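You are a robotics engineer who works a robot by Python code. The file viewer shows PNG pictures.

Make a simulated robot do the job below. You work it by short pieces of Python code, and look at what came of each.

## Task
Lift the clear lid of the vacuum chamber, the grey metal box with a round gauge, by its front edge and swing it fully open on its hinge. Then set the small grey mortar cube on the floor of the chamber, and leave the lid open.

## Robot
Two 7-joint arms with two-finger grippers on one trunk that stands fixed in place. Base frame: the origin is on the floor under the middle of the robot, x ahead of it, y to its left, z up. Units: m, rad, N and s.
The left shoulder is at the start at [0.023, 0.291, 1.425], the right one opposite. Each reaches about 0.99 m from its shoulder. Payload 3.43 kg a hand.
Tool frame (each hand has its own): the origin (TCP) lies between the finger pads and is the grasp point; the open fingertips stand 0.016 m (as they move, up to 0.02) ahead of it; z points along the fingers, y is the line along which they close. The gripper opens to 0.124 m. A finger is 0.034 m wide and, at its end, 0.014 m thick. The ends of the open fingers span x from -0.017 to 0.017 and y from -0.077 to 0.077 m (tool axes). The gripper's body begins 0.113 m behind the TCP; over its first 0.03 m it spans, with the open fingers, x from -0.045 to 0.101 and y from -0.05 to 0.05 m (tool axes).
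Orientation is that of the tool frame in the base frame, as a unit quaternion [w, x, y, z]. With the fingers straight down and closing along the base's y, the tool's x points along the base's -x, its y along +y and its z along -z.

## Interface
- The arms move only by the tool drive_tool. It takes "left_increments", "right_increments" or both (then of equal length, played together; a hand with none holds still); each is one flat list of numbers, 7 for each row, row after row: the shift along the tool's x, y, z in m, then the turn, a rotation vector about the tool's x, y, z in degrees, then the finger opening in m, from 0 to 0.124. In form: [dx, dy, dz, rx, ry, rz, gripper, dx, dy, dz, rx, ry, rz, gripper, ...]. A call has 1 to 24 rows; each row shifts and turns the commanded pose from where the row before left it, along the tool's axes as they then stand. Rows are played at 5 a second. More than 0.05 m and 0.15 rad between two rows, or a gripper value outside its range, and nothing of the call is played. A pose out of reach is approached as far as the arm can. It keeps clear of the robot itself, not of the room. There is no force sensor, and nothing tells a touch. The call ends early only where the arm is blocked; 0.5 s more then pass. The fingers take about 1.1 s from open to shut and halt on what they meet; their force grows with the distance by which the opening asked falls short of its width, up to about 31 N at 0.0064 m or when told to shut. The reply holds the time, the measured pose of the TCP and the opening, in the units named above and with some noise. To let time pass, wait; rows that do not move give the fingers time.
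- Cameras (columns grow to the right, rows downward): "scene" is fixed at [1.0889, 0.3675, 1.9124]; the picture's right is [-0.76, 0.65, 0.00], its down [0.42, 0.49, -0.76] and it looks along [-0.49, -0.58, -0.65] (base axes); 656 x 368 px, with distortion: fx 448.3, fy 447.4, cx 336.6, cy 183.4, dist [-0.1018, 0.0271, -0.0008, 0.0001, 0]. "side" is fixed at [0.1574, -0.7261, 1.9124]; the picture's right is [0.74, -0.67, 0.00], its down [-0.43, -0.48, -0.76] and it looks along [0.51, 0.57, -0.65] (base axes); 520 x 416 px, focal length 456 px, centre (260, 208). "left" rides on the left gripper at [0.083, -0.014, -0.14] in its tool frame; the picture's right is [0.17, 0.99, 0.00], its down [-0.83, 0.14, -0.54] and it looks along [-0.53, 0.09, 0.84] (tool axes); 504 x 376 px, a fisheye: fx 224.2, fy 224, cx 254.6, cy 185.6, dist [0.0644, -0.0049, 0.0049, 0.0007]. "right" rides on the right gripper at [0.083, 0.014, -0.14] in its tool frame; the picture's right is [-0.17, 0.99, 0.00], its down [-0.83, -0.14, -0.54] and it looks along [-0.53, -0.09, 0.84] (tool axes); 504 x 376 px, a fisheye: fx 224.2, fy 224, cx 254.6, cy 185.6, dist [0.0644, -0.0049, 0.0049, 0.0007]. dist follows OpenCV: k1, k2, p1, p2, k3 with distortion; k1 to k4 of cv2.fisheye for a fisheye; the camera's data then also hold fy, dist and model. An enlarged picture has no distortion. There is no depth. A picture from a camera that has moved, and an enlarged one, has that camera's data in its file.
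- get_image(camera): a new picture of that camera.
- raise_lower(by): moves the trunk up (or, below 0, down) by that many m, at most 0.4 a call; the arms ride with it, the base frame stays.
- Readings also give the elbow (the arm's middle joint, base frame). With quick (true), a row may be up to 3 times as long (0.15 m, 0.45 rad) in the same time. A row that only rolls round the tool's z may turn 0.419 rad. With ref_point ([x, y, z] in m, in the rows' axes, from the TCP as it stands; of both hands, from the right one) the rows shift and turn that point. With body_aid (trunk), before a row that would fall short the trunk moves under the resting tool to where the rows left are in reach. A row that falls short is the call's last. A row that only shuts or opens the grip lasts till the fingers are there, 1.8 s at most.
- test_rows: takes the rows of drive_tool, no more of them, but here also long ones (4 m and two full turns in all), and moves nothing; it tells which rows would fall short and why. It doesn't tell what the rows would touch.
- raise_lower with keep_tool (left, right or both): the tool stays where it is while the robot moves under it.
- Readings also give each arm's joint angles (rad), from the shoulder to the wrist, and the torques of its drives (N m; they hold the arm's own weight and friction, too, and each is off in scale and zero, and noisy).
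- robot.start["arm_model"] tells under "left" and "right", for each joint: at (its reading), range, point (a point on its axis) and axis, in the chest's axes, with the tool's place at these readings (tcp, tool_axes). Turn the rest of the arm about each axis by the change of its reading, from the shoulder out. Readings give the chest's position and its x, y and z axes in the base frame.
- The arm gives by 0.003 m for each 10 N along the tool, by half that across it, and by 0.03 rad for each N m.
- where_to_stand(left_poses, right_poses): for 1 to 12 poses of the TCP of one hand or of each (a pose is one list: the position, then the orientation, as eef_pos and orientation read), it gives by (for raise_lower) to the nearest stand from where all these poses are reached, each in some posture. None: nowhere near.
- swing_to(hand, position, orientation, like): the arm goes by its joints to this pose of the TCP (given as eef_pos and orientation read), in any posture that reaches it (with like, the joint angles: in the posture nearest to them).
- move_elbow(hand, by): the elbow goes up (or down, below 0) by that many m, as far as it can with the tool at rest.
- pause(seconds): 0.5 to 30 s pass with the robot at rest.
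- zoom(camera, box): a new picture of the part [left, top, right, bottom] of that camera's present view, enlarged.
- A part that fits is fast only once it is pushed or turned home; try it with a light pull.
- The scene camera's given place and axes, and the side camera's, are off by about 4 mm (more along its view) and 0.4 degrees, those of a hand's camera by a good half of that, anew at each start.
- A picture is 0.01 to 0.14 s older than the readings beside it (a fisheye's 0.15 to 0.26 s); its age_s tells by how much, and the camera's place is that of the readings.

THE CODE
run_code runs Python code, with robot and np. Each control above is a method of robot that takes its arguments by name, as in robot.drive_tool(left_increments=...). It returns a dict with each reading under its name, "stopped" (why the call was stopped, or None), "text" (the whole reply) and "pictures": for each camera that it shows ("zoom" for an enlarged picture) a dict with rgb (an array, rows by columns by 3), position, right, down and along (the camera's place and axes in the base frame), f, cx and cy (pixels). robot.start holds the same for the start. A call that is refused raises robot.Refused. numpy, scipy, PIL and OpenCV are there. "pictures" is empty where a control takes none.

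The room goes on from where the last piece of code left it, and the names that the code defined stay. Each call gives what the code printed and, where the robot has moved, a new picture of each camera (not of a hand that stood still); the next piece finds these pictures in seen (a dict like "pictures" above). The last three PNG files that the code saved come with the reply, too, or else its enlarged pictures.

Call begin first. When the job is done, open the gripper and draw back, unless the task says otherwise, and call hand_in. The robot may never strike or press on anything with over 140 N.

Request:
begin()

```text
The code runs in /workdir/runs/start0.
time: 0.0
left_eef_pos: [0.4263, 0.0803, 1.5245]
left_orientation: [0.0, 0.0, 1.0, 0.0]
left_finger_gap: 0.124
left_joint angles: [2.953, -0.021, -2.189, 1.354, -1.459, 1.264, 2.606]
left_joint torques: [15.24, 6.51, 2.5, -7.42, 0.04, 0.01, 0.0]
left_elbow: [0.1868, 0.2609, 1.7734]
right_eef_pos: [0.3193, -0.2939, 1.4814]
right_orientation: [0.0, 0.0, 1.0, 0.001]
right_finger_gap: 0.1242
right_joint angles: [0.08, 2.56, 0.873, 2.044, -1.398, 1.101, 2.691]
right_joint torques: [14.57, 7.22, 5.21, -7.66, 0.17, -0.11, 0.0]
right_elbow: [0.0839, -0.479, 1.7547]
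trunk travel left (down, up): [-0.569, 0.022]
chest position: [0.0036, 0.0001, 1.4291]
chest axes: [[0.9792, 0.0, -0.2029], [0.0, 1.0, 0.0], [0.2029, 0.0, 0.9792]]
at 0 s; pictures: scene, right, left, side
```

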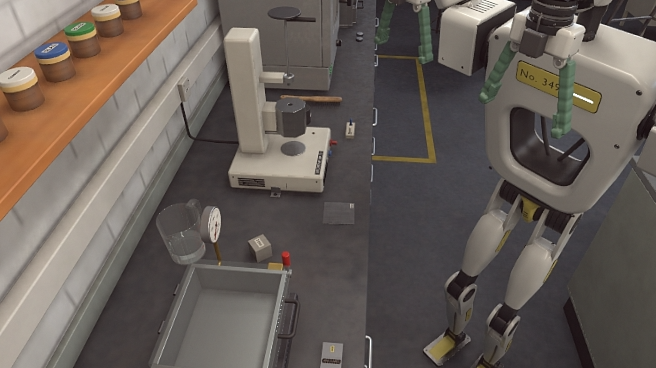

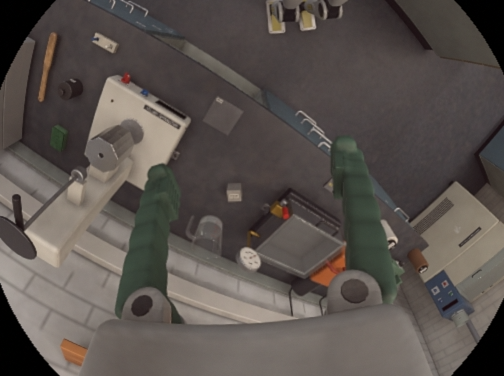

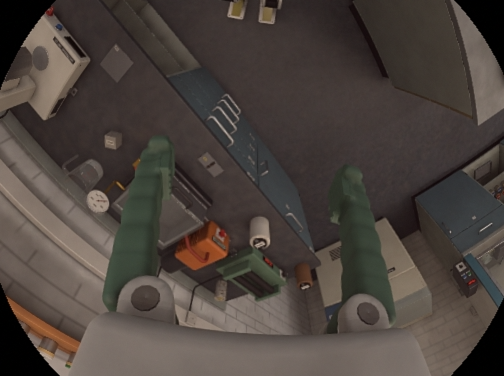

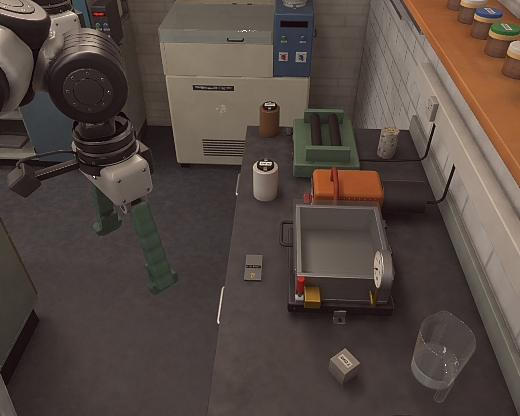

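```python
import json
from PIL import Image
print(robot.start.keys())
for k,v in robot.start['pictures'].items():
    print(k,{a:b for a,b in v.items() if a!='rgb'})
print(robot.start['arm_model'])
z=robot.zoom(camera='side',box=[260,170,420,330])
Image.fromarray(z['pictures']['zoom']['rgb']).save('a.png')
z=robot.zoom(camera='scene',box=[140,190,340,368])
Image.fromarray(z['pictures']['zoom']['rgb']).save('b.png')
z=robot.zoom(camera='right',box=[210,160,370,300])
Image.fromarray(z['pictures']['zoom']['rgb']).save('c.png')
print({a:b for a,b in z['pictures']['zoom'].items() if a!='rgb'}, z['pictures']['zoom']['rgb'].shape)
```

```text
dict_keys(['stopped', 'text', 'time', 'left_eef_pos', 'left_orientation', 'left_finger_gap', 'left_joint angles', 'left_joint torques', 'left_elbow', 'right_eef_pos', 'right_orientation', 'right_finger_gap', 'right_joint angles', 'right_joint torques', 'right_elbow', 'trunk travel left (down, up)', 'chest position', 'chest axes', 'pictures', 'arm_model'])
scene {'position': array([1.0889, 0.3675, 1.9124]), 'right': array([-0.7622,  0.6473,  0.    ]), 'down': array([ 0.4192,  0.4936, -0.762 ]), 'along': array([-0.4933, -0.5808, -0.6476]), 'f': 448.3, 'cx': 336.6, 'cy': 183.4, 'fy': 447.4, 'dist': array([-1.018e-01,  2.710e-02, -8.000e-04,  1.000e-04,  0.000e+00]), 'model': 'radial', 'age_s': 0.133}
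right {'position': array([ 0.2339, -0.279 ,  1.6205]), 'right': array([ 1.652e-01,  9.863e-01, -2.000e-04]), 'down': array([ 0.8305, -0.139 ,  0.5393]), 'along': array([ 0.5319, -0.0892, -0.842 ]), 'f': 224.2, 'cx': 254.6, 'cy': 185.6, 'fy': 224.0, 'dist': array([ 0.0644, -0.0049,  0.0049,  0.0007]), 'model': 'fisheye', 'age_s': 0.224}
left {'position': array([0.3427, 0.067 , 1.6644]), 'right': array([-1.673e-01,  9.859e-01, -5.000e-04]), 'down': array([0.8304, 0.1411, 0.5391]), 'along': array([ 0.5316,  0.0898, -0.8422]), 'f': 224.2, 'cx': 254.6, 'cy': 185.6, 'fy': 224.0, 'dist': array([ 0.0644, -0.0049,  0.0049,  0.0007]), 'model': 'fisheye', 'age_s': 0.207}
side {'position': array([ 0.1574, -0.7261,  1.9124]), 'right': array([ 0.7427, -0.6696,  0.    ]), 'down': array([-0.4343, -0.4817, -0.7612]), 'along': array([ 0.5097,  0.5653, -0.6486]), 'f': 456.3, 'cx': 260.0, 'cy': 208.0, 'age_s': 0.114}
{'left': {'at': [2.95345, -0.02129, -2.18777, 1.3535, -1.45997, 1.26309, 2.60578], 'range': [[-1.15192, 2.96706], [-0.40143, 2.56563], [-2.56563, 2.56563], [0.03491, 2.51327], [-1.46608, 1.46608], [-2.00713, 2.00713], [-3.00197, 3.00197]], 'point': [[0.02, 0.216, 0.0], [0.02, 0.291, 0.0], [0.0416, 0.2885, 0.1134], [0.1101, 0.2566, 0.3739], [0.2749, 0.0414, 0.4301], [0.3443, 0.0805, 0.4197], [0.3555, 0.0804, 0.3659]], 'axis': [[0.0, -1.0, 0.0], [-0.9823, 0.0, 0.1871], [-0.1871, 0.0212, -0.9821], [0.8035, 0.5785, -0.1405], [-0.0609, -0.155, -0.986], [-0.4997, 0.8599, -0.1043], [-0.2037, 0.0004, 0.979]], 'slides': [False, False, False, False, False, False, False], 'tcp': [0.3942, 0.0803, 0.1798], 'tool_axes': [[-0.979, 0.0, -0.2037], [0.0001, 1.0, -0.0004], [0.2037, -0.0004, -0.979]]}, 'right': {'at': [0.08029, 2.56005, 0.87232, 2.04448, -1.39766, 1.1013, 2.6913], 'range': [[-1.15192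, 2.96706], [-0.40143, 2.56563], [-2.56563, 2.56563], [0.03491, 2.51327], [-1.46608, 1.46608], [-2.00713, 2.00713], [-3.00197, 3.00197]], 'point': [[0.02, -0.2161, 0.0], [0.02, -0.291, 0.0], [0.0123, -0.3544, 0.0961], [0.0137, -0.4818, 0.3356], [0.1777, -0.2627, 0.3771], [0.2482, -0.2938, 0.3546], [0.2594, -0.2938, 0.3008]], 'axis': [[0.0, -1.0, 0.0], [-0.9968, 0.0, -0.0802], [-0.067, -0.5494, 0.8329], [-0.7917, 0.5373, 0.2907], [0.2174, -0.197, 0.956], [0.4261, 0.9003, 0.0886], [0.2035, 0.0001, -0.9791]], 'slides': [False, False, False, False, False, False, False], 'tcp': [0.298, -0.2938, 0.1148], 'tool_axes': [[-0.9791, 0.0, -0.2035], [-0.0001, 1.0, 0.0001], [0.2035, 0.0001, -0.9791]]}}
{'position': array([ 0.2339, -0.279 ,  1.6205]), 'right': array([ 1.652e-01,  9.863e-01, -2.000e-04]), 'down': array([ 0.8305, -0.139 ,  0.5393]), 'along': array([ 0.5319, -0.0892, -0.842 ]), 'f': 615.9, 'cx': 133.3, 'cy': 105.9, 'age_s': 0.224} (504, 504, 3)
at 0 s; pictures: a.png, b.png, c.png
```

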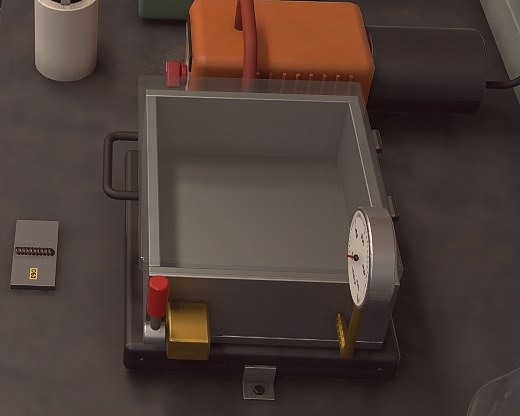

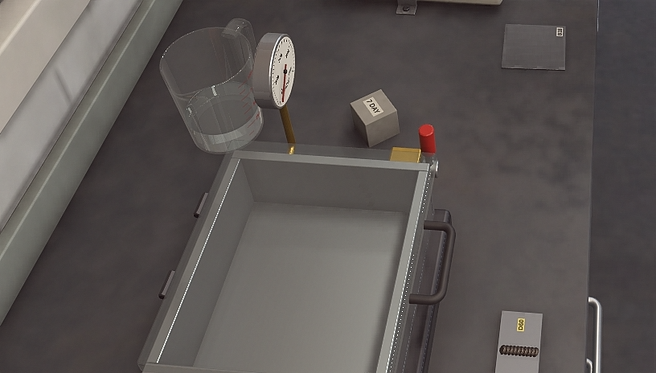

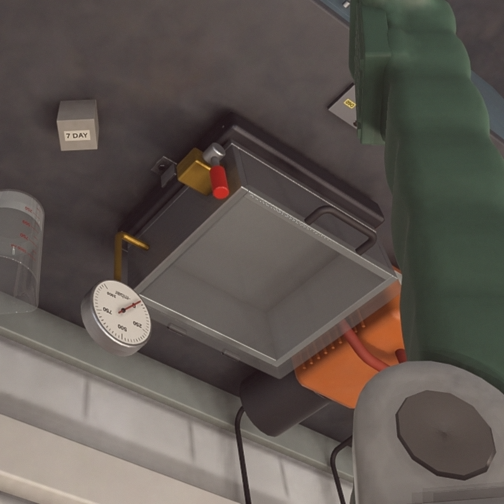

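```python
import cv2
from scipy.spatial.transform import Rotation as Rot
def ray(p,u,v):
    m=p.get('model')
    f=p['f'];fy=p.get('fy',f)
    if m is None or 'dist' not in p:
        x=(u-p['cx'])/f;y=(v-p['cy'])/fy
    else:
        K=np.array([[f,0,p['cx']],[0,fy,p['cy']],[0,0,1.]])
        pt=np.array([[[u,v]]],float)
        if m=='fisheye': x,y=cv2.fisheye.undistortPoints(pt,K,np.array(p['dist'],float))[0,0]
        else: x,y=cv2.undistortPoints(pt,K,np.array(p['dist'],float))[0,0]
    d=x*np.array(p['right'])+y*np.array(p['down'])+np.array(p['along'])
    return np.array(p['position']),d/np.linalg.norm(d)
def proj(p,X):
    X=np.atleast_2d(X)-p['position']
    c=np.stack([X@p['right'],X@p['down'],X@p['along']],1)
    f=p['f'];fy=p.get('fy',f);m=p.get('model')
    K=np.array([[f,0,p['cx']],[0,fy,p['cy']],[0,0,1.]])
    if m is None or 'dist' not in p:
        return np.stack([c[:,0]/c[:,2]*f+p['cx'],c[:,1]/c[:,2]*fy+p['cy']],1)
    if m=='fisheye':
        return cv2.fisheye.projectPoints(c[None],np.zeros(3),np.zeros(3),K,np.array(p['dist'],float))[0][0]
    return cv2.projectPoints(c,np.zeros(3),np.zeros(3),K,np.array(p['dist'],float))[0][:,0]
def tri(*obs):
    A=np.zeros((3,3));b=np.zeros(3);rs=[]
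    for p,u,v in obs:
        o,d=ray(p,u,v);M=np.eye(3)-np.outer(d,d);A+=M;b+=M@o;rs.append((o,M))
    X=np.linalg.solve(A,b)
    return X,[round(float(np.linalg.norm(M@(X-o))),4) for o,M in rs]
def onz(p,u,v,z):
    o,d=ray(p,u,v);return o+d*(z-o[2])/d[2]
def zm(cam,box,name=None):
    p=robot.zoom(camera=cam,box=box)['pictures']['zoom']
    if name: Image.fromarray(p['rgb']).save(name)
    return p
np.set_printoptions(precision=4,suppress=True)
zs1=zm('side',[270,190,357,277],'a.png')
zs2=zm('side',[270,255,357,342],'b.png')
zc1=zm('scene',[240,230,340,368],'c.png')
```

```text
at 0 s; pictures: a.png, b.png, c.png
```

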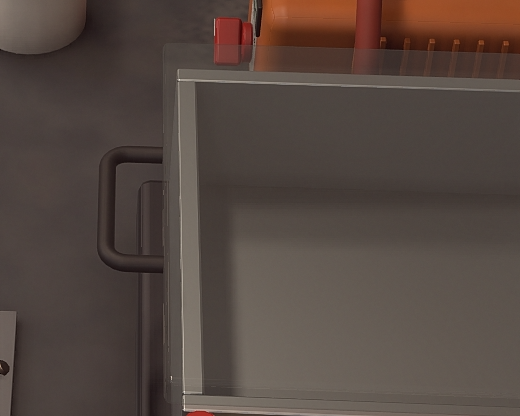

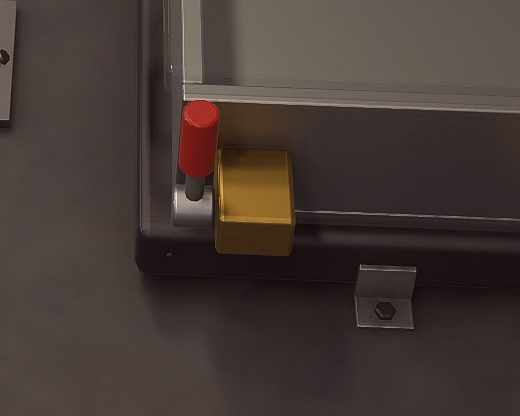

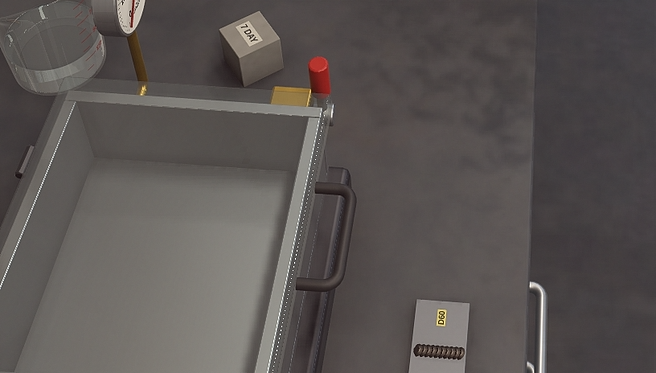

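```python
print('lever',tri((zs2,201,113),(zc1,318,61)))
print('handle near',tri((zs1,110,260),(zc1,347,191)))
print('handle far',tri((zs1,110,158),(zc1,339,282)))
print('handle root near',tri((zs1,164,263),(zc1,316,187)))
print('handle root far',tri((zs1,163,155),(zc1,297,283)))
print('rim near front',tri((zs2,184,97),(zc1,322,109)))
zg=zm('scene',[190,195,240,255],'a.png')
zs3=zm('side',[335,195,422,330],'b.png')
zs4=zm('side',[310,330,397,416],'c.png')
```

```text
lever (array([ 0.7157, -0.2592,  1.0772]), [0.0037, 0.0037])
handle near (array([ 0.7735, -0.136 ,  1.0624]), [0.0043, 0.0043])
handle far (array([ 0.8304, -0.0739,  1.0612]), [0.0018, 0.0018])
handle root near (array([ 0.7925, -0.157 ,  1.0629]), [0.003, 0.003])
handle root far (array([ 0.8557, -0.0937,  1.0617]), [0.0031, 0.0031])
rim near front (array([ 0.7346, -0.2304,  1.0502]), [0.0033, 0.0033])
at 0 s; pictures: a.png, b.png, c.png
```

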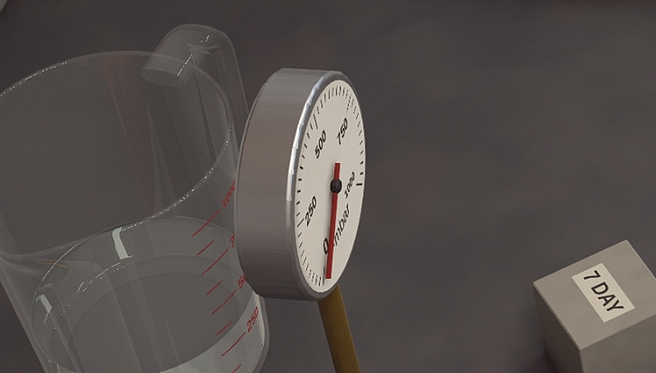

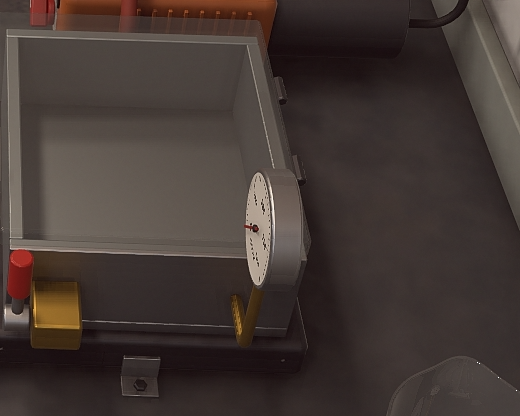

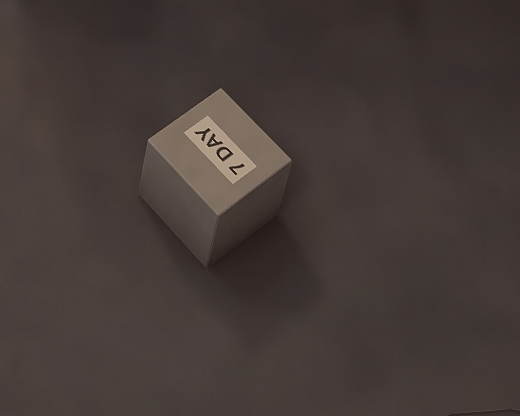

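```python
zc2=zm('scene',[145,255,235,368],'a.png')
zc3=zm('scene',[235,220,305,290],'b.png')
zs5=zm('side',[345,190,432,277],'c.png')
```

```text
at 0 s; pictures: a.png, b.png, c.png
```

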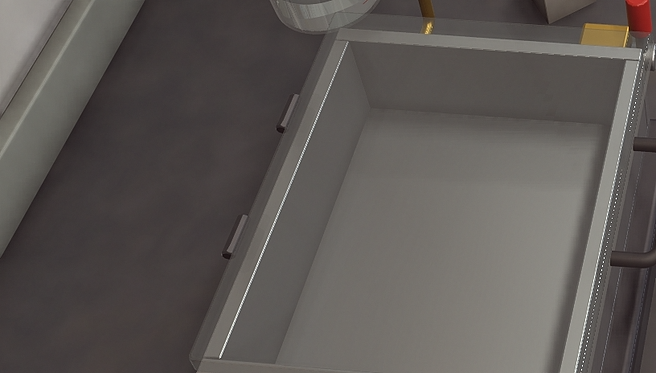

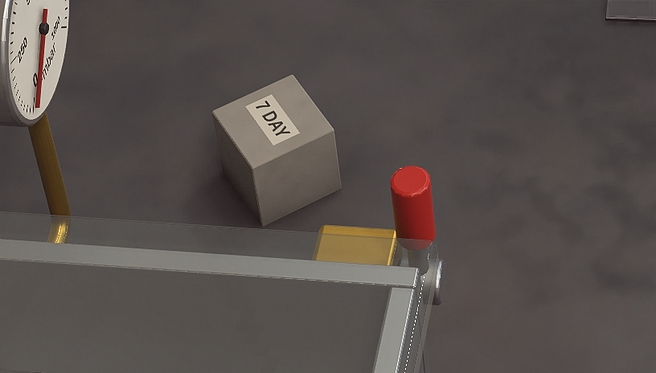

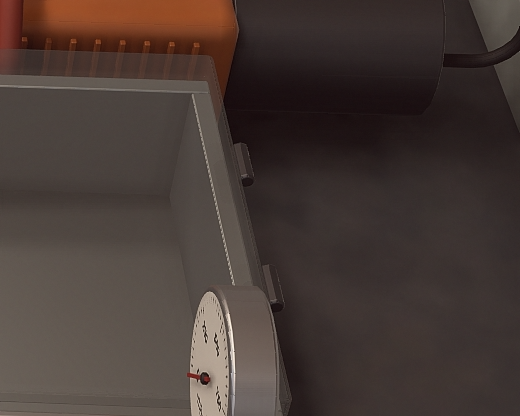

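```python
P={}
for n,a,b in [('A',(293,74),(218,215)),('B',(334,129),(148,141)),('C',(252,168),(221,88)),('D',(213,111),(292,160))]:
    X,e=tri((zc3,*a),(zs4,*b));P[n]=X;print(n,X,e)
print(np.mean(list(P.values()),0),[np.linalg.norm(P[a]-P[b]) for a,b in ['AB','BC','CD','DA']])
print('hinge near',tri((zc2,288,113),(zs5,274,287)))
print('hinge far',tri((zc2,235,236),(zs5,244,163)))
print('inner rim far back',tri((zc2,220,358),(zs5,192,94)))
print('floor far back',tri((zc2,272,372),(zs5,169,198)))
print('inner rim near back', onz(zc2,347,42,1.05))
print('inner rim near front', onz(zc2,625,60,1.05),onz(zs2,202,84,1.05))
print('inner rim far front', onz(zs1,195,82,1.05))
print('outer rim far front', onz(zs1,178,70,1.05))
print('lid far front', onz(zs1,163,44,1.07))
print('lid far back', onz(zs5,211,55,1.07))
print('floor near back',[onz(zc2,369,108,z) for z in (0.92,0.94,0.96)])
print('cube bottom C',[onz(zc3,263,225,z) for z in (0.89,0.9,0.91)])
print('cube bottom A',[onz(zs4,207,267,z) for z in (0.89,0.9,0.91)])
print('gauge',tri((zg,335,186),(zs5,204,379)))
```

```text
A [ 0.6678 -0.454   0.9532] [0.0043, 0.0043]
B [ 0.673  -0.4061  0.9523] [0.0042, 0.0042]
C [ 0.7219 -0.411   0.9524] [0.0044, 0.0044]
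D [ 0.7165 -0.4592  0.9529] [0.0043, 0.0043]
[ 0.6948 -0.4326  0.9527] [np.float64(0.0482084289240096), np.float64(0.04922375387456294), np.float64(0.04851194529022688), np.float64(0.048903451968475384)]
hinge near (array([ 0.9699, -0.3401,  1.0631]), [0.0042, 0.0042])
hinge far (array([ 1.0403, -0.2692,  1.063 ]), [0.0045, 0.0045])
inner rim far back (array([ 1.0827, -0.2029,  1.0489]), [0.0045, 0.0045])
floor far back (array([ 1.0601, -0.2145,  0.9838]), [0.0036, 0.0036])
inner rim near back [ 0.9069 -0.3878  1.05  ]
inner rim near front [ 0.7522 -0.2335  1.05  ] [ 0.7453 -0.2284  1.05  ]
inner rim far front [ 0.9243 -0.0496  1.05  ]
outer rim far front [ 0.9247 -0.0347  1.05  ]
lid far front [ 0.9177 -0.0273  1.07  ]
lid far back [ 1.0931 -0.1995  1.07  ]
floor near back [array([ 0.8979, -0.4239,  0.92  ]), array([ 0.9018, -0.4079,  0.94  ]), array([ 0.9056, -0.392 ,  0.96  ])]
cube bottom C [array([ 0.719 , -0.4261,  0.89  ]), array([ 0.7226, -0.4183,  0.9   ]), array([ 0.7263, -0.4105,  0.91  ])]
cube bottom A [array([ 0.6722, -0.4477,  0.89  ]), array([ 0.6671, -0.4504,  0.9   ]), array([ 0.6621, -0.4532,  0.91  ])]
gauge (array([ 0.8212, -0.3898,  1.1408]), [0.0045, 0.0045])
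at 0 s; pictures: none, as the robot has not moved
```

```python
S=robot.start['pictures']
e1=np.array([0.705,0.709,0]);e1/=np.linalg.norm(e1);n=np.array([-e1[1],e1[0],0]);up=np.array([0,0,1.])
H=np.array([1.005,-0.305,1.063])
def loc(X):
    X=np.asarray(X)-H; return np.array([X@e1,X@n,X[2]+H[2]])
def glob(a,b,z): return np.array([H[0],H[1],0])+a*e1+b*n+z*up
for z in (1.3,1.35,1.4,1.45,1.5,1.55):
    print(z,loc(onz(S['scene'],197,3,z)),loc(onz(S['scene'],0,212,z)),loc(onz(S['side'],393,0,z)),loc(onz(S['side'],519,138,z)))
print('bench back',loc(onz(S['side'],460,255,0.9)),loc(onz(S['scene'],100,330,0.9)))
print('bench front',loc(onz(S['side'],220,330,0.9)),loc(onz(S['scene'],368,300,0.9)),loc(onz(S['scene'],374,100,0.9)))
def Rq(R):
    q=Rot.from_matrix(R).as_quat();return [q[3],q[0],q[1],q[2]]
def qR(q): return Rot.from_quat([q[1],q[2],q[3],q[0]]).as_matrix()
def mkR(z,y):
    z=np.array(z,float);z/=np.linalg.norm(z);y=np.array(y,float);y=y-z*(y@z);y/=np.linalg.norm(y)
    return np.stack([np.cross(y,z),y,z],1)
def lidR(th): return Rot.from_rotvec(e1*np.radians(th)).as_matrix()
print(lidR(90)@n)
for hand in ('left','right'):
  for az in (0,30,45):
    for s in (1,-1):
        z0=-n*np.cos(np.radians(az))+e1*np.sin(np.radians(az))
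        R0=mkR(z0,s*up)
        out=[]
        for th in (0,45,90,110):
            p=H+lidR(th)@(n*0.285)
            r=robot.where_to_stand(**{hand+'_poses':[list(p)+Rq(lidR(th)@R0)]})
            out.append(r['text'][:90].replace('\n',' '))
        print(hand,az,s,out)
```

```text
1.3 [-1.3081 -0.3204  1.3   ] [-0.0361 -0.3273  1.3   ] [ 1.2759 -0.1822  1.3   ] [ 0.1256 -0.3003  1.3   ]
1.35 [-1.1575 -0.2603  1.35  ] [ 0.0106 -0.2667  1.35  ] [ 1.0985 -0.1425  1.35  ] [ 0.0421 -0.251   1.35  ]
1.4 [-1.007  -0.2003  1.4   ] [ 0.0574 -0.2061  1.4   ] [ 0.9212 -0.1028  1.4   ] [-0.0413 -0.2016  1.4   ]
1.45 [-0.8564 -0.1403  1.45  ] [ 0.1041 -0.1456  1.45  ] [ 0.7438 -0.0631  1.45  ] [-0.1247 -0.1523  1.45  ]
1.5 [-0.7058 -0.0803  1.5   ] [ 0.1508 -0.085   1.5   ] [ 0.5665 -0.0234  1.5   ] [-0.2082 -0.1029  1.5   ]
1.55 [-0.5553 -0.0203  1.55  ] [ 0.1975 -0.0244  1.55  ] [0.3891 0.0163 1.55  ] [-0.2916 -0.0536  1.55  ]
bench back [ 0.0993 -0.2583  0.9   ] [-0.0177 -0.2431  0.9   ]
bench front [-0.2039  0.4422  0.9   ] [-0.1752  0.4433  0.9   ] [-1.2422  0.4433  0.9   ]
[-0.  0.  1.]
left 0 1 ['by: -0.3', 'by: None', 'by: None', 'by: None']
left 0 -1 ['by: -0.3', 'by: None', 'by: None', 'by: None']
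left 30 1 ['by: -0.2', 'by: None', 'by: None', 'by: None']
left 30 -1 ['by: -0.2', 'by: None', 'by: None', 'by: None']
left 45 1 ['by: -0.4', 'by: None', 'by: None', 'by: None']
left 45 -1 ['by: -0.3', 'by: None', 'by: None', 'by: None']
right 0 1 ['by: -0.2', 'by: None', 'by: None', 'by: None']
right 0 -1 ['by: -0.2', 'by: None', 'by: None', 'by: None']
right 30 1 ['by: -0.2', 'by: -0.1', 'by: None', 'by: None']
right 30 -1 ['by: -0.2', 'by: -0.1', 'by: None', 'by: None']
right 45 1 ['by: -0.1', 'by: -0.1', 'by: None', 'by: None']
right 45 -1 ['by: -0.1', 'by: -0.1', 'by: None', 'by: None']
at 0 s; pictures: scene, side
```

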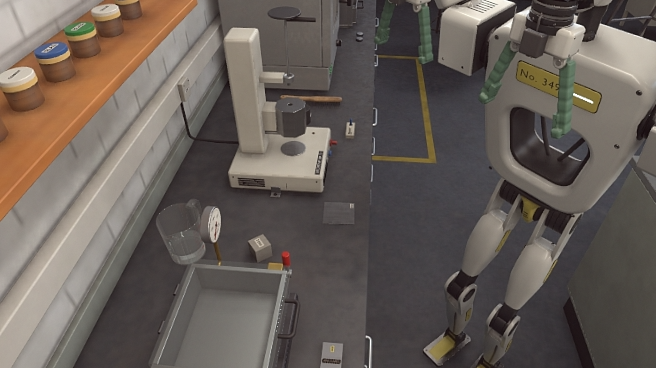

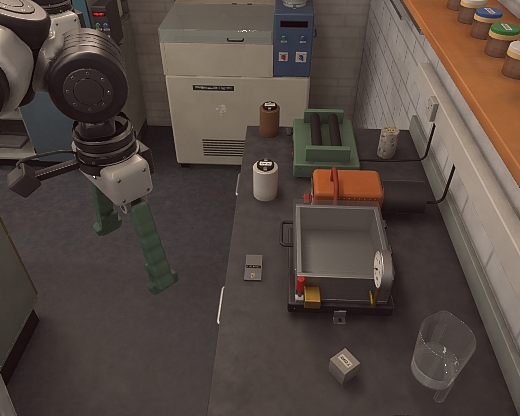

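```python
import time
def handR(az,pit,s):
    z0=-n*np.cos(np.radians(az))+e1*np.sin(np.radians(az))
    return lidR(pit)@mkR(z0,s*up)
t=time.time()
for th in (90,105,115):
  p=H+lidR(th)@(n*0.285)
  for az in (0,15,30,45):
    out=[]
    for pit in (0,15,30,45,60):
        r=robot.where_to_stand(right_poses=[list(p)+Rq(handR(az,pit,1))])
        out.append(r['by'])
    print(th,az,out)
print(time.time()-t, r.keys())
```

```text
90 0 [None, None, None, None, None]
90 15 [None, None, None, None, None]
90 30 [-0.1, None, None, None, None]
90 45 [-0.1, -0.1, None, None, None]
105 0 [None, None, None, None, None]
105 15 [None, None, None, None, None]
105 30 [None, None, None, None, None]
105 45 [None, None, None, None, None]
115 0 [None, None, None, None, None]
115 15 [None, None, None, None, None]
115 30 [None, None, None, None, None]
115 45 [None, None, None, None, None]
13.670891761779785 dict_keys(['stopped', 'text', 'by', 'pictures'])
at 0 s; pictures: scene, side
```

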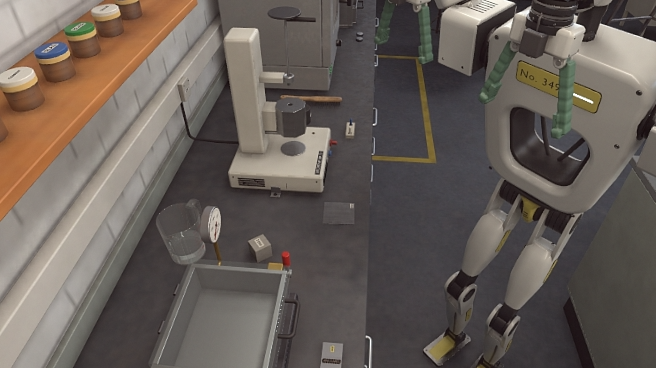

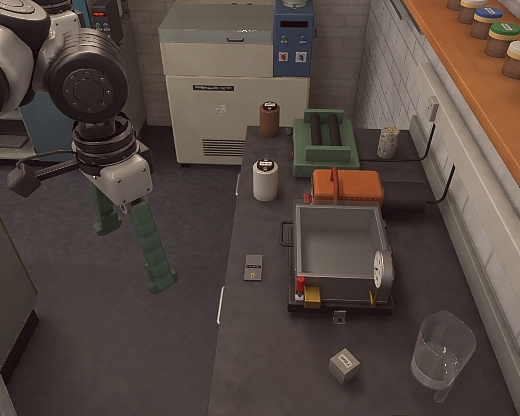

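```python
def show(r):
    print(r['text'])
for i in range(2):
    r=robot.raise_lower(by=-0.1);show(r)
```

```text
time: 1.8
left_eef_pos: [0.4828, 0.08, 1.3163]
left_orientation: [-0.118, 0.0, 0.993, -0.001]
left_finger_gap: 0.124
left_joint angles: [2.955, -0.007, -2.164, 1.365, -1.468, 1.246, 2.618]
left_joint torques: [18.69, 6.18, 4.32, -6.83, 0.02, 0.25, -0.01]
left_elbow: [0.3142, 0.2618, 1.6143]
right_eef_pos: [0.3173, -0.2938, 1.3828]
right_orientation: [0.001, 0.0, 1.0, 0.002]
right_finger_gap: 0.1242
right_joint angles: [0.499, 2.559, 0.812, 2.143, -1.316, 1.208, 2.756]
right_joint torques: [8.64, 6.57, 4.21, -8.43, 0.25, -0.19, 0.12]
right_elbow: [0.0787, -0.4842, 1.6491]
trunk travel left (down, up): [-0.469, 0.122]
chest position: [0.0525, -0.0007, 1.3236]
chest axes: [[0.9004, -0.0002, -0.4351], [0.0001, 1.0, -0.0002], [0.4351, 0.0002, 0.9004]]
the left hand was carried 0.057 m aside
time: 3.5
left_eef_pos: [0.5003, 0.08, 1.1719]
left_orientation: [-0.172, 0.001, 0.985, -0.002]
left_finger_gap: 0.124
left_joint angles: [2.965, -0.005, -2.164, 1.37, -1.463, 1.246, 2.623]
left_joint torques: [20.21, 6.06, 5.12, -5.96, -0.13, 0.36, 0.01]
left_elbow: [0.3635, 0.2614, 1.4863]
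right_eef_pos: [0.3177, -0.2932, 1.2809]
right_orientation: [0.003, 0.0, 1.0, 0.0]
right_finger_gap: 0.1242
right_joint angles: [0.689, 2.555, 0.782, 2.192, -1.255, 1.241, 2.803]
right_joint torques: [7.08, 7.11, 4.16, -8.41, 0.28, -0.17, 0.05]
right_elbow: [0.0722, -0.4855, 1.5502]
trunk travel left (down, up): [-0.369, 0.222]
chest position: [0.0731, 0.0004, 1.2257]
chest axes: [[0.844, 0.0, -0.5364], [0.0, 1.0, 0.0001], [0.5364, -0.0001, 0.844]]
the left hand was carried 0.016 m aside
at 4 s; pictures: scene, right, left, side
```

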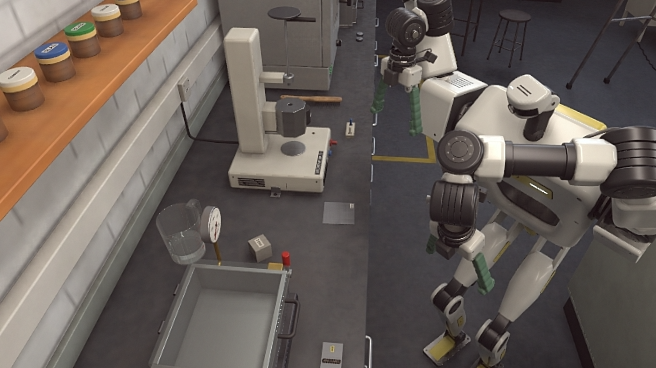

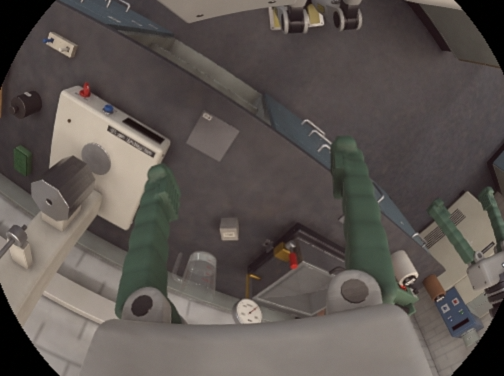

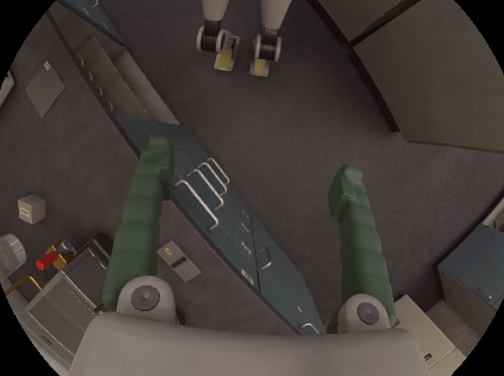

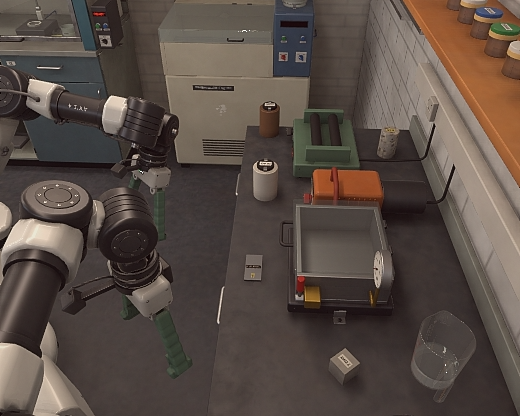

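```python
from scipy.optimize import least_squares
AM=robot.start['arm_model']
last=r
def chest(r): return np.array(r['chest position']),np.array(r['chest axes']).T
def rodr(a,t):
    K=np.array([[0,-a[2],a[1]],[a[2],0,-a[0]],[-a[1],a[0],0]]);return np.eye(3)+np.sin(t)*K+(1-np.cos(t))*K@K
for h in AM:
    AM[h]['axn']=np.array([np.array(a)/np.linalg.norm(a) for a in AM[h]['axis']]);AM[h]['pn']=np.array(AM[h]['point'])
def fk(h,q,ch,pts=False):
    m=AM[h];R=np.eye(3);t=np.zeros(3);Ps=[]
    for i in range(7):
        p=m['pn'][i];Ri=rodr(m['axn'][i],q[i]-m['at'][i])
        Ps.append(R@p+t)
        t=t+R@(p-Ri@p);R=R@Ri
    c,C=ch
    P_=c+C@(R@np.array(m['tcp'])+t);R_=C@R@np.array(m['tool_axes']).T
    if pts: return P_,R_,np.array([c+C@p for p in Ps])
    return P_,R_
for h in ('left','right'):
    p,R,Ps=fk(h,last[h+'_joint angles'],chest(last),True);print(p,last[h+'_eef_pos'],Rq(R),Ps, np.linalg.norm(np.diff(np.vstack([Ps,p]),axis=0),axis=1))
def ik(h,p,R,ch,q0,wr=0.3,mar=0.03,reg=1e-3):
    rg=np.array(AM[h]['range']);lo=rg[:,0]+mar;hi=rg[:,1]-mar
    q0=np.clip(q0,lo+1e-4,hi-1e-4)
    def f(q):
        a,B=fk(h,q,ch)
        return np.r_[a-p,wr*Rot.from_matrix(B@R.T).as_rotvec(),reg*(q-q0)]
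    s=least_squares(f,q0,bounds=(lo,hi),max_nfev=60)
    return s.x,np.linalg.norm(s.fun[:3]),np.linalg.norm(s.fun[3:6])/max(wr,1e-9)
ch=chest(last)
# max reach
rg=np.array(AM['right']['range'])
for th in (90,100,110,120):
  for a in (0,-0.03,-0.045):
    p=H+lidR(th)@(n*0.285)+a*e1
    q,e,_=ik('right',p,np.eye(3),ch,np.array([2,0.3,0,0.5,0,0,0.]),wr=0)
    print(th,a,p,round(e,4),np.linalg.norm(p-fk('right',q,ch,True)[2][1]).round(3),q)
```

```text
[0.5    0.0812 1.1723] [0.5003, 0.08, 1.1719] [np.float64(-0.1715870641581776), np.float64(0.00010397048256752296), np.float64(0.9851680968811022), np.float64(-0.0012998043635699757)] [[0.09   0.2164 1.215 ]
 [0.09   0.2914 1.215 ]
 [0.1681 0.2908 1.3001]
 [0.3634 0.2628 1.4862]
 [0.5293 0.0443 1.4495]
 [0.5829 0.0819 1.4029]
 [0.5643 0.0817 1.3512]] [0.075  0.1155 0.2712 0.2768 0.0803 0.055  0.1901]
[ 0.318  -0.2933  1.2819] [0.3177, -0.2932, 1.2809] [np.float64(0.003440174861575505), np.float64(-0.0002268985157372451), np.float64(0.9999938264446455), np.float64(0.0006788126263833317)] [[ 0.09   -0.2157  1.215 ]
 [ 0.09   -0.2906  1.2149]
 [ 0.0782 -0.3545  1.3103]
 [ 0.0718 -0.4847  1.5482]
 [ 0.2445 -0.2685  1.5524]
 [ 0.3163 -0.2936  1.5268]
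 [ 0.3167 -0.2935  1.4719]] [0.0749 0.1154 0.2713 0.2768 0.0803 0.055  0.19  ]
90 0 [ 1.005 -0.305  1.348] 0.0 0.925 [ 1.7873  0.1349 -0.113   0.7496 -0.1417  0.1914  0.    ]
90 -0.03 [ 0.9838 -0.3263  1.348 ] 0.0 0.904 [ 1.7282  0.1748 -0.1115  0.8243 -0.1415  0.2605  0.    ]
90 -0.045 [ 0.9733 -0.3369  1.348 ] 0.0 0.894 [ 1.7015  0.193  -0.1086  0.8571 -0.1385  0.2927  0.    ]
100 0 [ 1.0401 -0.3399  1.3437] 0.0 0.96 [ 1.908   0.1163 -0.0751  0.5792 -0.0903  0.0558  0.    ]
100 -0.03 [ 1.0189 -0.3612  1.3437] 0.0 0.94 [ 1.8266  0.1601 -0.0798  0.6837 -0.101   0.1397  0.    ]
100 -0.045 [ 1.0084 -0.3718  1.3437] 0.0 0.931 [ 1.7928  0.1795 -0.0791  0.7257 -0.1014  0.1768  0.    ]
110 0 [ 1.0741 -0.3737  1.3308] 0.0067 0.994 [ 2.1757  0.1134 -0.359   0.1738 -0.0002 -0.0902 -0.0101]
110 -0.03 [ 1.053  -0.395   1.3308] 0.0 0.976 [ 1.9814  0.1412 -0.045   0.4597 -0.0498 -0.0213  0.    ]
110 -0.045 [ 1.0424 -0.4056  1.3308] 0.0 0.966 [ 1.9216  0.1648 -0.0497  0.5383 -0.0598  0.0295  0.    ]
120 0 [ 1.106  -0.4055  1.3098] 0.0392 1.027 [ 2.1532  0.1461 -0.4141  0.1737 -0.0001 -0.0897  0.0406]
120 -0.03 [ 1.0849 -0.4268  1.3098] 0.021 1.009 [ 2.1524  0.1633 -0.3342  0.1737 -0.0001 -0.0898 -0.0192]
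120 -0.045 [ 1.0743 -0.4374  1.3098] 0.012 1.0 [ 2.153   0.1746 -0.3254  0.1737 -0.0001 -0.0894 -0.0016]
at 4 s; pictures: none, as the robot has not moved
```

```python
za=zm('scene',[200,0,360,200],'a.png')
zb=zm('right',[0,70,190,330],'b.png')
Image.fromarray(S['right']['rgb']).resize((1008,752),Image.LANCZOS).save('c.png')
```

```text
at 4 s; pictures: a.png, b.png, c.png
```

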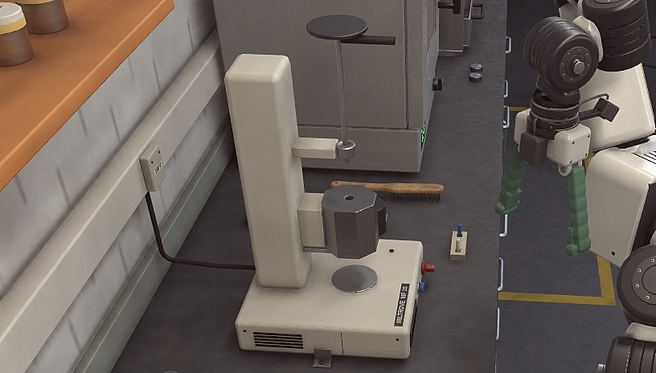

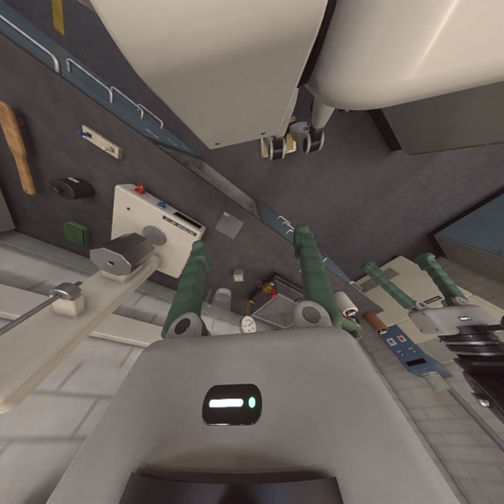

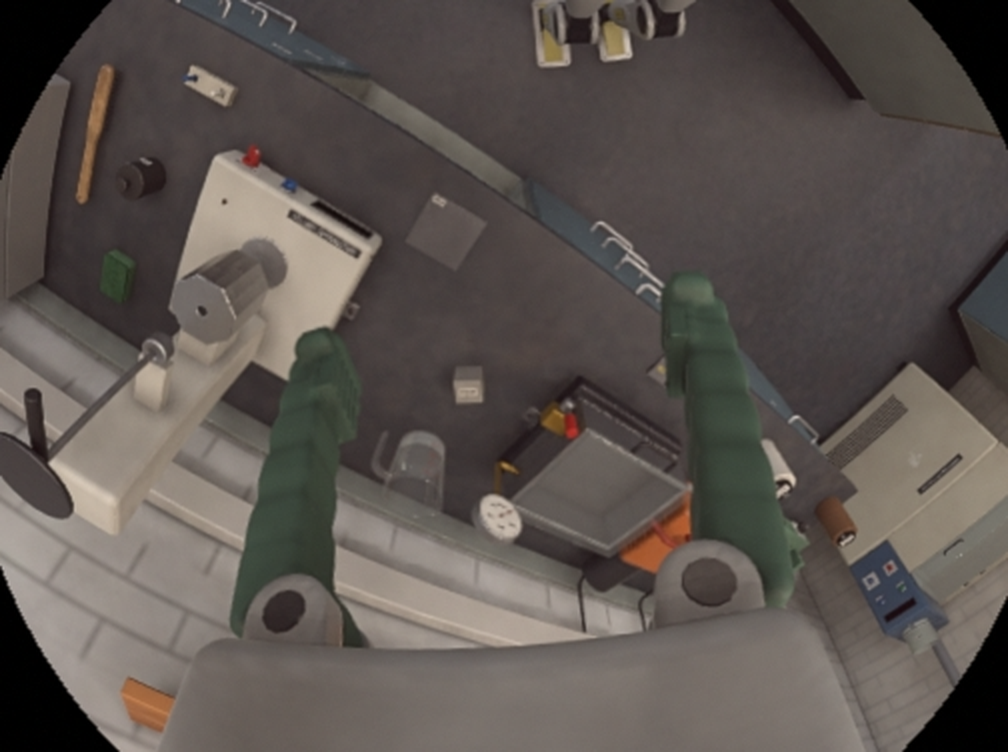

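```python
Rr=S['right']
for nm,a,b in [('disc',(337,26),(30,475)),('lever end',(393,41),(33,395)),('drum top',(349,198),(202,311)),('column top',(258,65),(85,490)),('red knob',(428,268),(252,157))]:
    X,e=tri((za,*a),(Rr,b[0]/2,b[1]/2));print(nm,X,loc(X),e)
# postures for the handle grasp
rng=np.random.default_rng(0)
ch0=chest(robot.start); ch2=chest(last)
c1=np.array([0.0525,0,1.3236]);C1=np.array([[0.9004,0,-0.4351],[0,1,0],[0.4351,0,0.9004]]).T;ch1=(c1,C1)
def sols(h,p,R,ch,N=25):
    rg=np.array(AM[h]['range']);out=[]
    for i in range(N):
        q,e,er=ik(h,p,R,ch,rng.uniform(rg[:,0],rg[:,1]),reg=1e-4)
        if e<0.002 and er<0.01: out.append((q,fk(h,q,ch,True)[2][3]))
    return sorted(out,key=lambda t:t[1][2])
p=H+n*0.285
for s in (1,-1):
    R=handR(40,15,s);print('s',s,'tool x',R[:,0],'z',R[:,2])
    for q,el in sols('right',p,R,ch1): print(q.round(2),el.round(2))
```

```text
disc [ 0.3718 -0.7077  1.4621] [-0.732   0.165   1.4621] [0.0045, 0.0045]
lever end [ 0.3104 -0.6462  1.4433] [-0.7317  0.252   1.4433] [0.0028, 0.0028]
drum top [ 0.3719 -0.7078  1.1582] [-0.732   0.1649  1.1582] [0.0041, 0.0041]
column top [ 0.4634 -0.8066  1.3894] [-0.7376  0.0304  1.3894] [0.009, 0.009]
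red knob [ 0.2066 -0.6841  0.9435] [-0.8318  0.2988  0.9435] [0.004, 0.004]
s 1 tool x [0.0999 0.981  0.1664] z [ 0.9779 -0.0659 -0.1983]
[ 0.92 -0.17 -0.51  1.52  0.7  -0.61  1.53] [ 0.27 -0.21  0.99]
[ 0.87 -0.33 -0.3   1.53  0.59 -0.52  1.35] [ 0.24 -0.16  1.  ]
[ 0.86 -0.35 -0.28  1.53  0.57 -0.51  1.32] [ 0.24 -0.15  1.  ]
[ 0.86 -0.37 -0.25  1.54  0.55 -0.5   1.3 ] [ 0.24 -0.14  1.  ]
[ 1.34  0.26 -1.3   1.49  0.86 -1.01  2.29] [ 0.37 -0.36  1.08]
[ 1.45  0.3  -1.47  1.5   0.82 -1.09  2.48] [ 0.39 -0.38  1.11]
[ 1.6   0.34 -1.67  1.52  0.7  -1.18  2.78] [ 0.41 -0.39  1.16]
[ 1.64  0.35 -1.72  1.53  0.65 -1.2   2.87] [ 0.41 -0.39  1.17]
[ 1.81  0.35 -1.89  1.55  0.34 -1.27 -2.97] [ 0.43 -0.39  1.23]
[ 1.81  0.35 -1.89  1.55  0.34 -1.27 -2.97] [ 0.43 -0.39  1.23]
[ 1.85  0.34 -1.93  1.56  0.24 -1.28 -2.84] [ 0.44 -0.39  1.24]
[ 1.86  0.34 -1.93  1.56  0.23 -1.28 -2.83] [ 0.44 -0.39  1.24]
[ 1.89  0.34 -1.96  1.56  0.13 -1.29 -2.71] [ 0.44 -0.39  1.25]
[ 1.94  0.32 -2.    1.56 -0.01 -1.29 -2.54] [ 0.44 -0.38  1.27]
[ 1.99  0.29 -2.04  1.56 -0.17 -1.28 -2.35] [ 0.45 -0.37  1.29]
[ 2.29 -0.12 -2.54  1.49 -0.86 -1.02 -1.14] [ 0.44 -0.23  1.39]
s -1 tool x [-0.0999 -0.981  -0.1664] z [ 0.9779 -0.0659 -0.1983]
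[ 0.86 -0.34 -0.29  1.53  0.58 -0.51 -1.81] [ 0.24 -0.15  1.  ]
[ 0.86 -0.36 -0.26  1.54  0.56 -0.5  -1.83] [ 0.24 -0.15  1.  ]
[ 1.74  0.35 -1.82  1.54  0.5  -1.25 -0.04] [ 0.43 -0.4   1.2 ]
[ 1.79  0.35 -1.88  1.55  0.38 -1.27  0.12] [ 0.43 -0.39  1.22]
[ 1.88  0.34 -1.95  1.56  0.17 -1.28  0.38] [ 0.44 -0.39  1.25]
[ 1.93  0.32 -1.99  1.56  0.02 -1.29  0.56] [ 0.44 -0.39  1.27]
[ 1.93  0.32 -2.    1.56  0.   -1.29  0.59] [ 0.44 -0.38  1.27]
at 4 s; pictures: none, as the robot has not moved
```

```python
grip={'left':0.124,'right':0.124}
def cur(h): return np.array(last[h+'_eef_pos']),qR(last[h+'_orientation'])
def brief(r,hs=('left','right')):
    print('t',r['time'],'stopped',r['stopped'],'chest',r['chest position'])
    for h in hs:
        print(h,r[h+'_eef_pos'],r[h+'_orientation'],'gap',r[h+'_finger_gap'],'\n  q',r[h+'_joint angles'],'elb',r[h+'_elbow'],'\n  tq',r[h+'_joint torques'])
    ex=[l for l in r['text'].split('\n') if not l.startswith(('time','left_','right_','trunk travel','chest'))]
    if ex: print(ex)
def interp(p0,R0,p1,R1,st=0.03,sa=0.11):
    rv=Rot.from_matrix(R0.T@R1).as_rotvec()
    N=max(1,int(np.ceil(max(np.linalg.norm(p1-p0)/st,np.linalg.norm(rv)/sa))))
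    return [(p0+(p1-p0)*i/N,R0@Rot.from_rotvec(rv*i/N).as_matrix()) for i in range(1,N+1)]
def rows(p0,R0,poses,g):
    out=[]
    for p,R in poses:
        out+=list(R0.T@(p-p0))+list(np.degrees(Rot.from_matrix(R0.T@R).as_rotvec()))+[g];p0,R0=p,R
    return [float(x) for x in out]
def play(h,poses,g=None,base=None,quiet=False):
    global last
    if g is not None: grip[h]=g
    p0,R0=base if base is not None else cur(h)
    rw=rows(p0,R0,poses,grip[h])
    for i in range(0,len(rw),24*7):
        last=robot.drive_tool(**{h+'_increments':rw[i:i+24*7]})
        if last['stopped']: break
    if not quiet: brief(last,(h,))
    p,R=cur(h);print('  err',(p-poses[-1][0]).round(4),np.degrees(Rot.from_matrix(R@poses[-1][1].T).as_rotvec()).round(2))
    return last
def move(h,p,R=None,g=None,st=0.03,sa=0.11,quiet=False):
    p0,R0=cur(h)
    if R is None: R=R0
    return play(h,interp(p0,R0,np.array(p,float),R,st,sa),g,quiet=quiet)
def test(h,poses):
    p0,R0=cur(h)
    print(robot.test_rows(**{h+'_increments':rows(p0,R0,poses,grip[h])})['text'])
last=robot.raise_lower(by=0.05);brief(last)
print('jar',onz(S['side'],265,192,0.9))
ch=chest(last)
# left viewing pose
pL=np.array([0.70,0.03,1.19]);RL=mkR([0.35,-0.35,-0.87],[0.7,0.7,0])
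print(RL)
print(ik('left',pL,RL,ch,np.array(last['left_joint angles'])))
test('left',[(pL,RL)])
```

```text
t 4.8 stopped None chest [0.0654, -0.0008, 1.2722]
left [0.5019, 0.0809, 1.2192] [-0.172, 0.001, 0.985, -0.003] gap 0.124 
  q [2.923, -0.035, -2.213, 1.33, -1.461, 1.281, 2.58] elb [0.3546, 0.2542, 1.5323] 
  tq [21.21, 5.32, 3.84, -7.08, -0.24, 0.49, -0.06]
right [0.3189, -0.2948, 1.3311] [0.002, 0.0, 1.0, 0.001] gap 0.1242 
  q [0.611, 2.559, 0.796, 2.164, -1.292, 1.232, 2.77] elb [0.0765, -0.4821, 1.5943] 
  tq [9.5, 8.31, 3.7, -8.94, 0.02, -0.01, -0.04]
jar [1.0252 0.2097 0.9   ]
[[-0.6146  0.7071  0.3497]
 [ 0.6146  0.7071 -0.3497]
 [-0.4945 -0.     -0.8692]]
(array([ 2.7851,  0.2269, -2.1067,  1.4812, -0.7604,  0.4326,  2.2458]), np.float64(3.240842061935872e-06), np.float64(2.112877394957589e-05))
every row is in reach
at 5 s; pictures: scene, right, left, side
```

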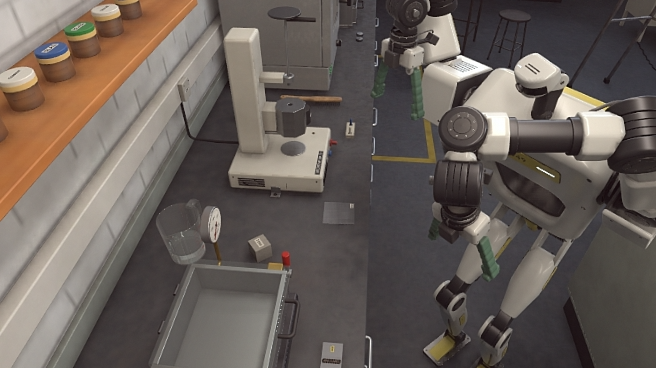

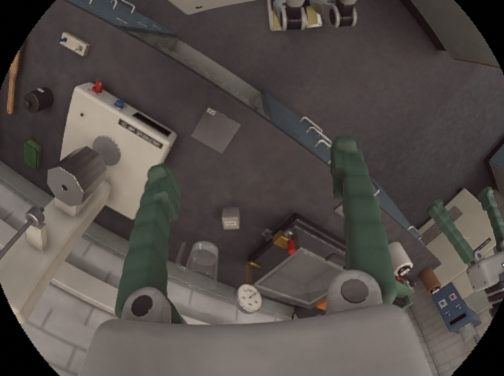

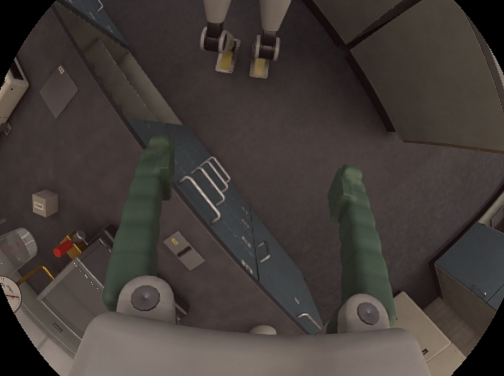

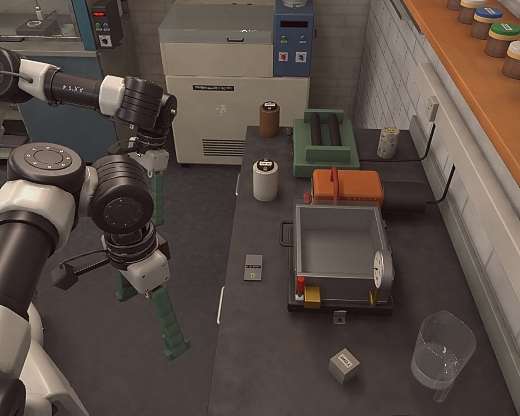

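```python
move('left',pL,RL)
V={}
V['L1']=robot.get_image(camera='left')['pictures']['left']
uv=proj(V['L1'],H+n*0.27)[0];print(uv)
V['L1z']=zm('left',[uv[0]-75,uv[1]-90,uv[0]+75,uv[1]+60],'a.png')
```

```text
t 7.5 stopped None chest [0.0651, -0.0002, 1.2714]
left [0.6982, 0.0278, 1.1926] [0.236, 0.368, 0.894, -0.096] gap 0.124 
  q [2.702, 0.255, -1.943, 1.454, -0.934, 0.367, 2.164] elb [0.4017, 0.3571, 1.4718] 
  tq [23.42, 0.93, 9.67, -5.08, 1.02, -0.32, -0.03]
["left joints allow a turn about the tool's z of: [5.411, -1.047]"]
  err [-0.0018 -0.0022  0.0026] [ 0.16 -0.    0.28]
[233.244  164.7503]
at 7 s; pictures: scene, left, side, a.png
```

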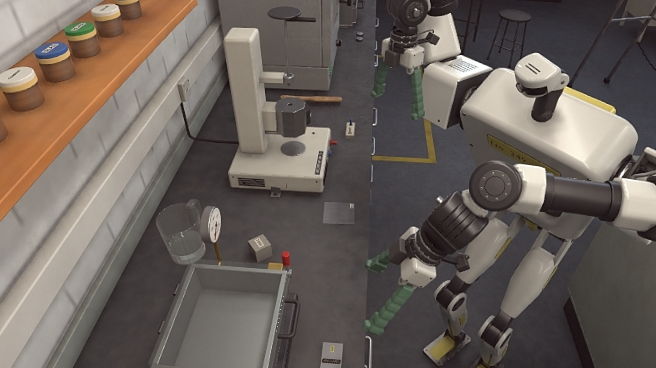

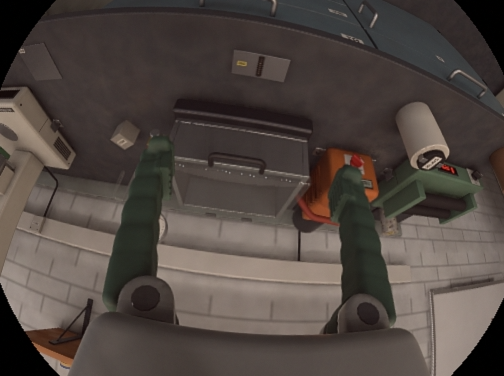

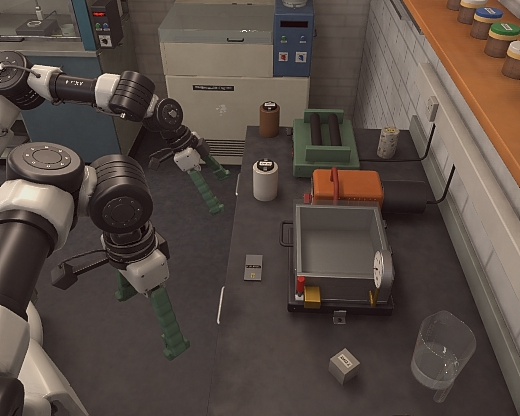

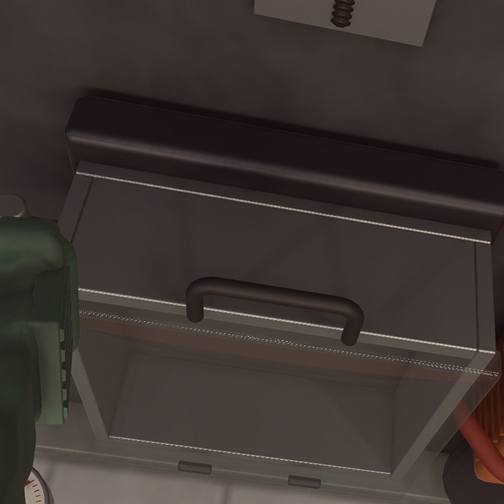

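```python
p0,R0=cur('left')
pL2=np.array([0.72,0.0,1.21])
Ra=mkR(-n*np.sin(np.radians(62))-up*np.cos(np.radians(62))+0.15*e1,e1)
ps=interp(p0,R0,pL2,Ra)
ps+=[(pL2,Ra@Rot.from_rotvec([0,0,np.pi*i/12]).as_matrix()) for i in range(1,13)]
test('left',ps)
play('left',ps)
V['L2']=robot.get_image(camera='left')['pictures']['left']
uv=proj(V['L2'],H+n*0.27)[0];print(uv)
V['L2z']=zm('left',[uv[0]-50,uv[1]-50,uv[0]+50,uv[1]+50],'a.png')
```

```text
every row is in reach
t 11.5 stopped None chest [0.0653, 0.0, 1.2716]
left [0.7208, 0.001, 1.207] [0.138, 0.804, -0.292, 0.499] gap 0.124 
  q [2.656, 0.412, -2.028, 1.85, -0.476, -0.374, -0.846] elb [0.4014, 0.4198, 1.4465] 
  tq [21.66, 0.38, 10.4, -4.29, 1.51, -0.72, 0.04]
["left joints allow a turn about the tool's z of: [2.443, -4.189]"]
  err [ 0.0008  0.001  -0.003 ] [-0.03 -0.02 -0.22]
[277.4869 152.5637]
at 11 s; pictures: scene, left, side, a.png
```

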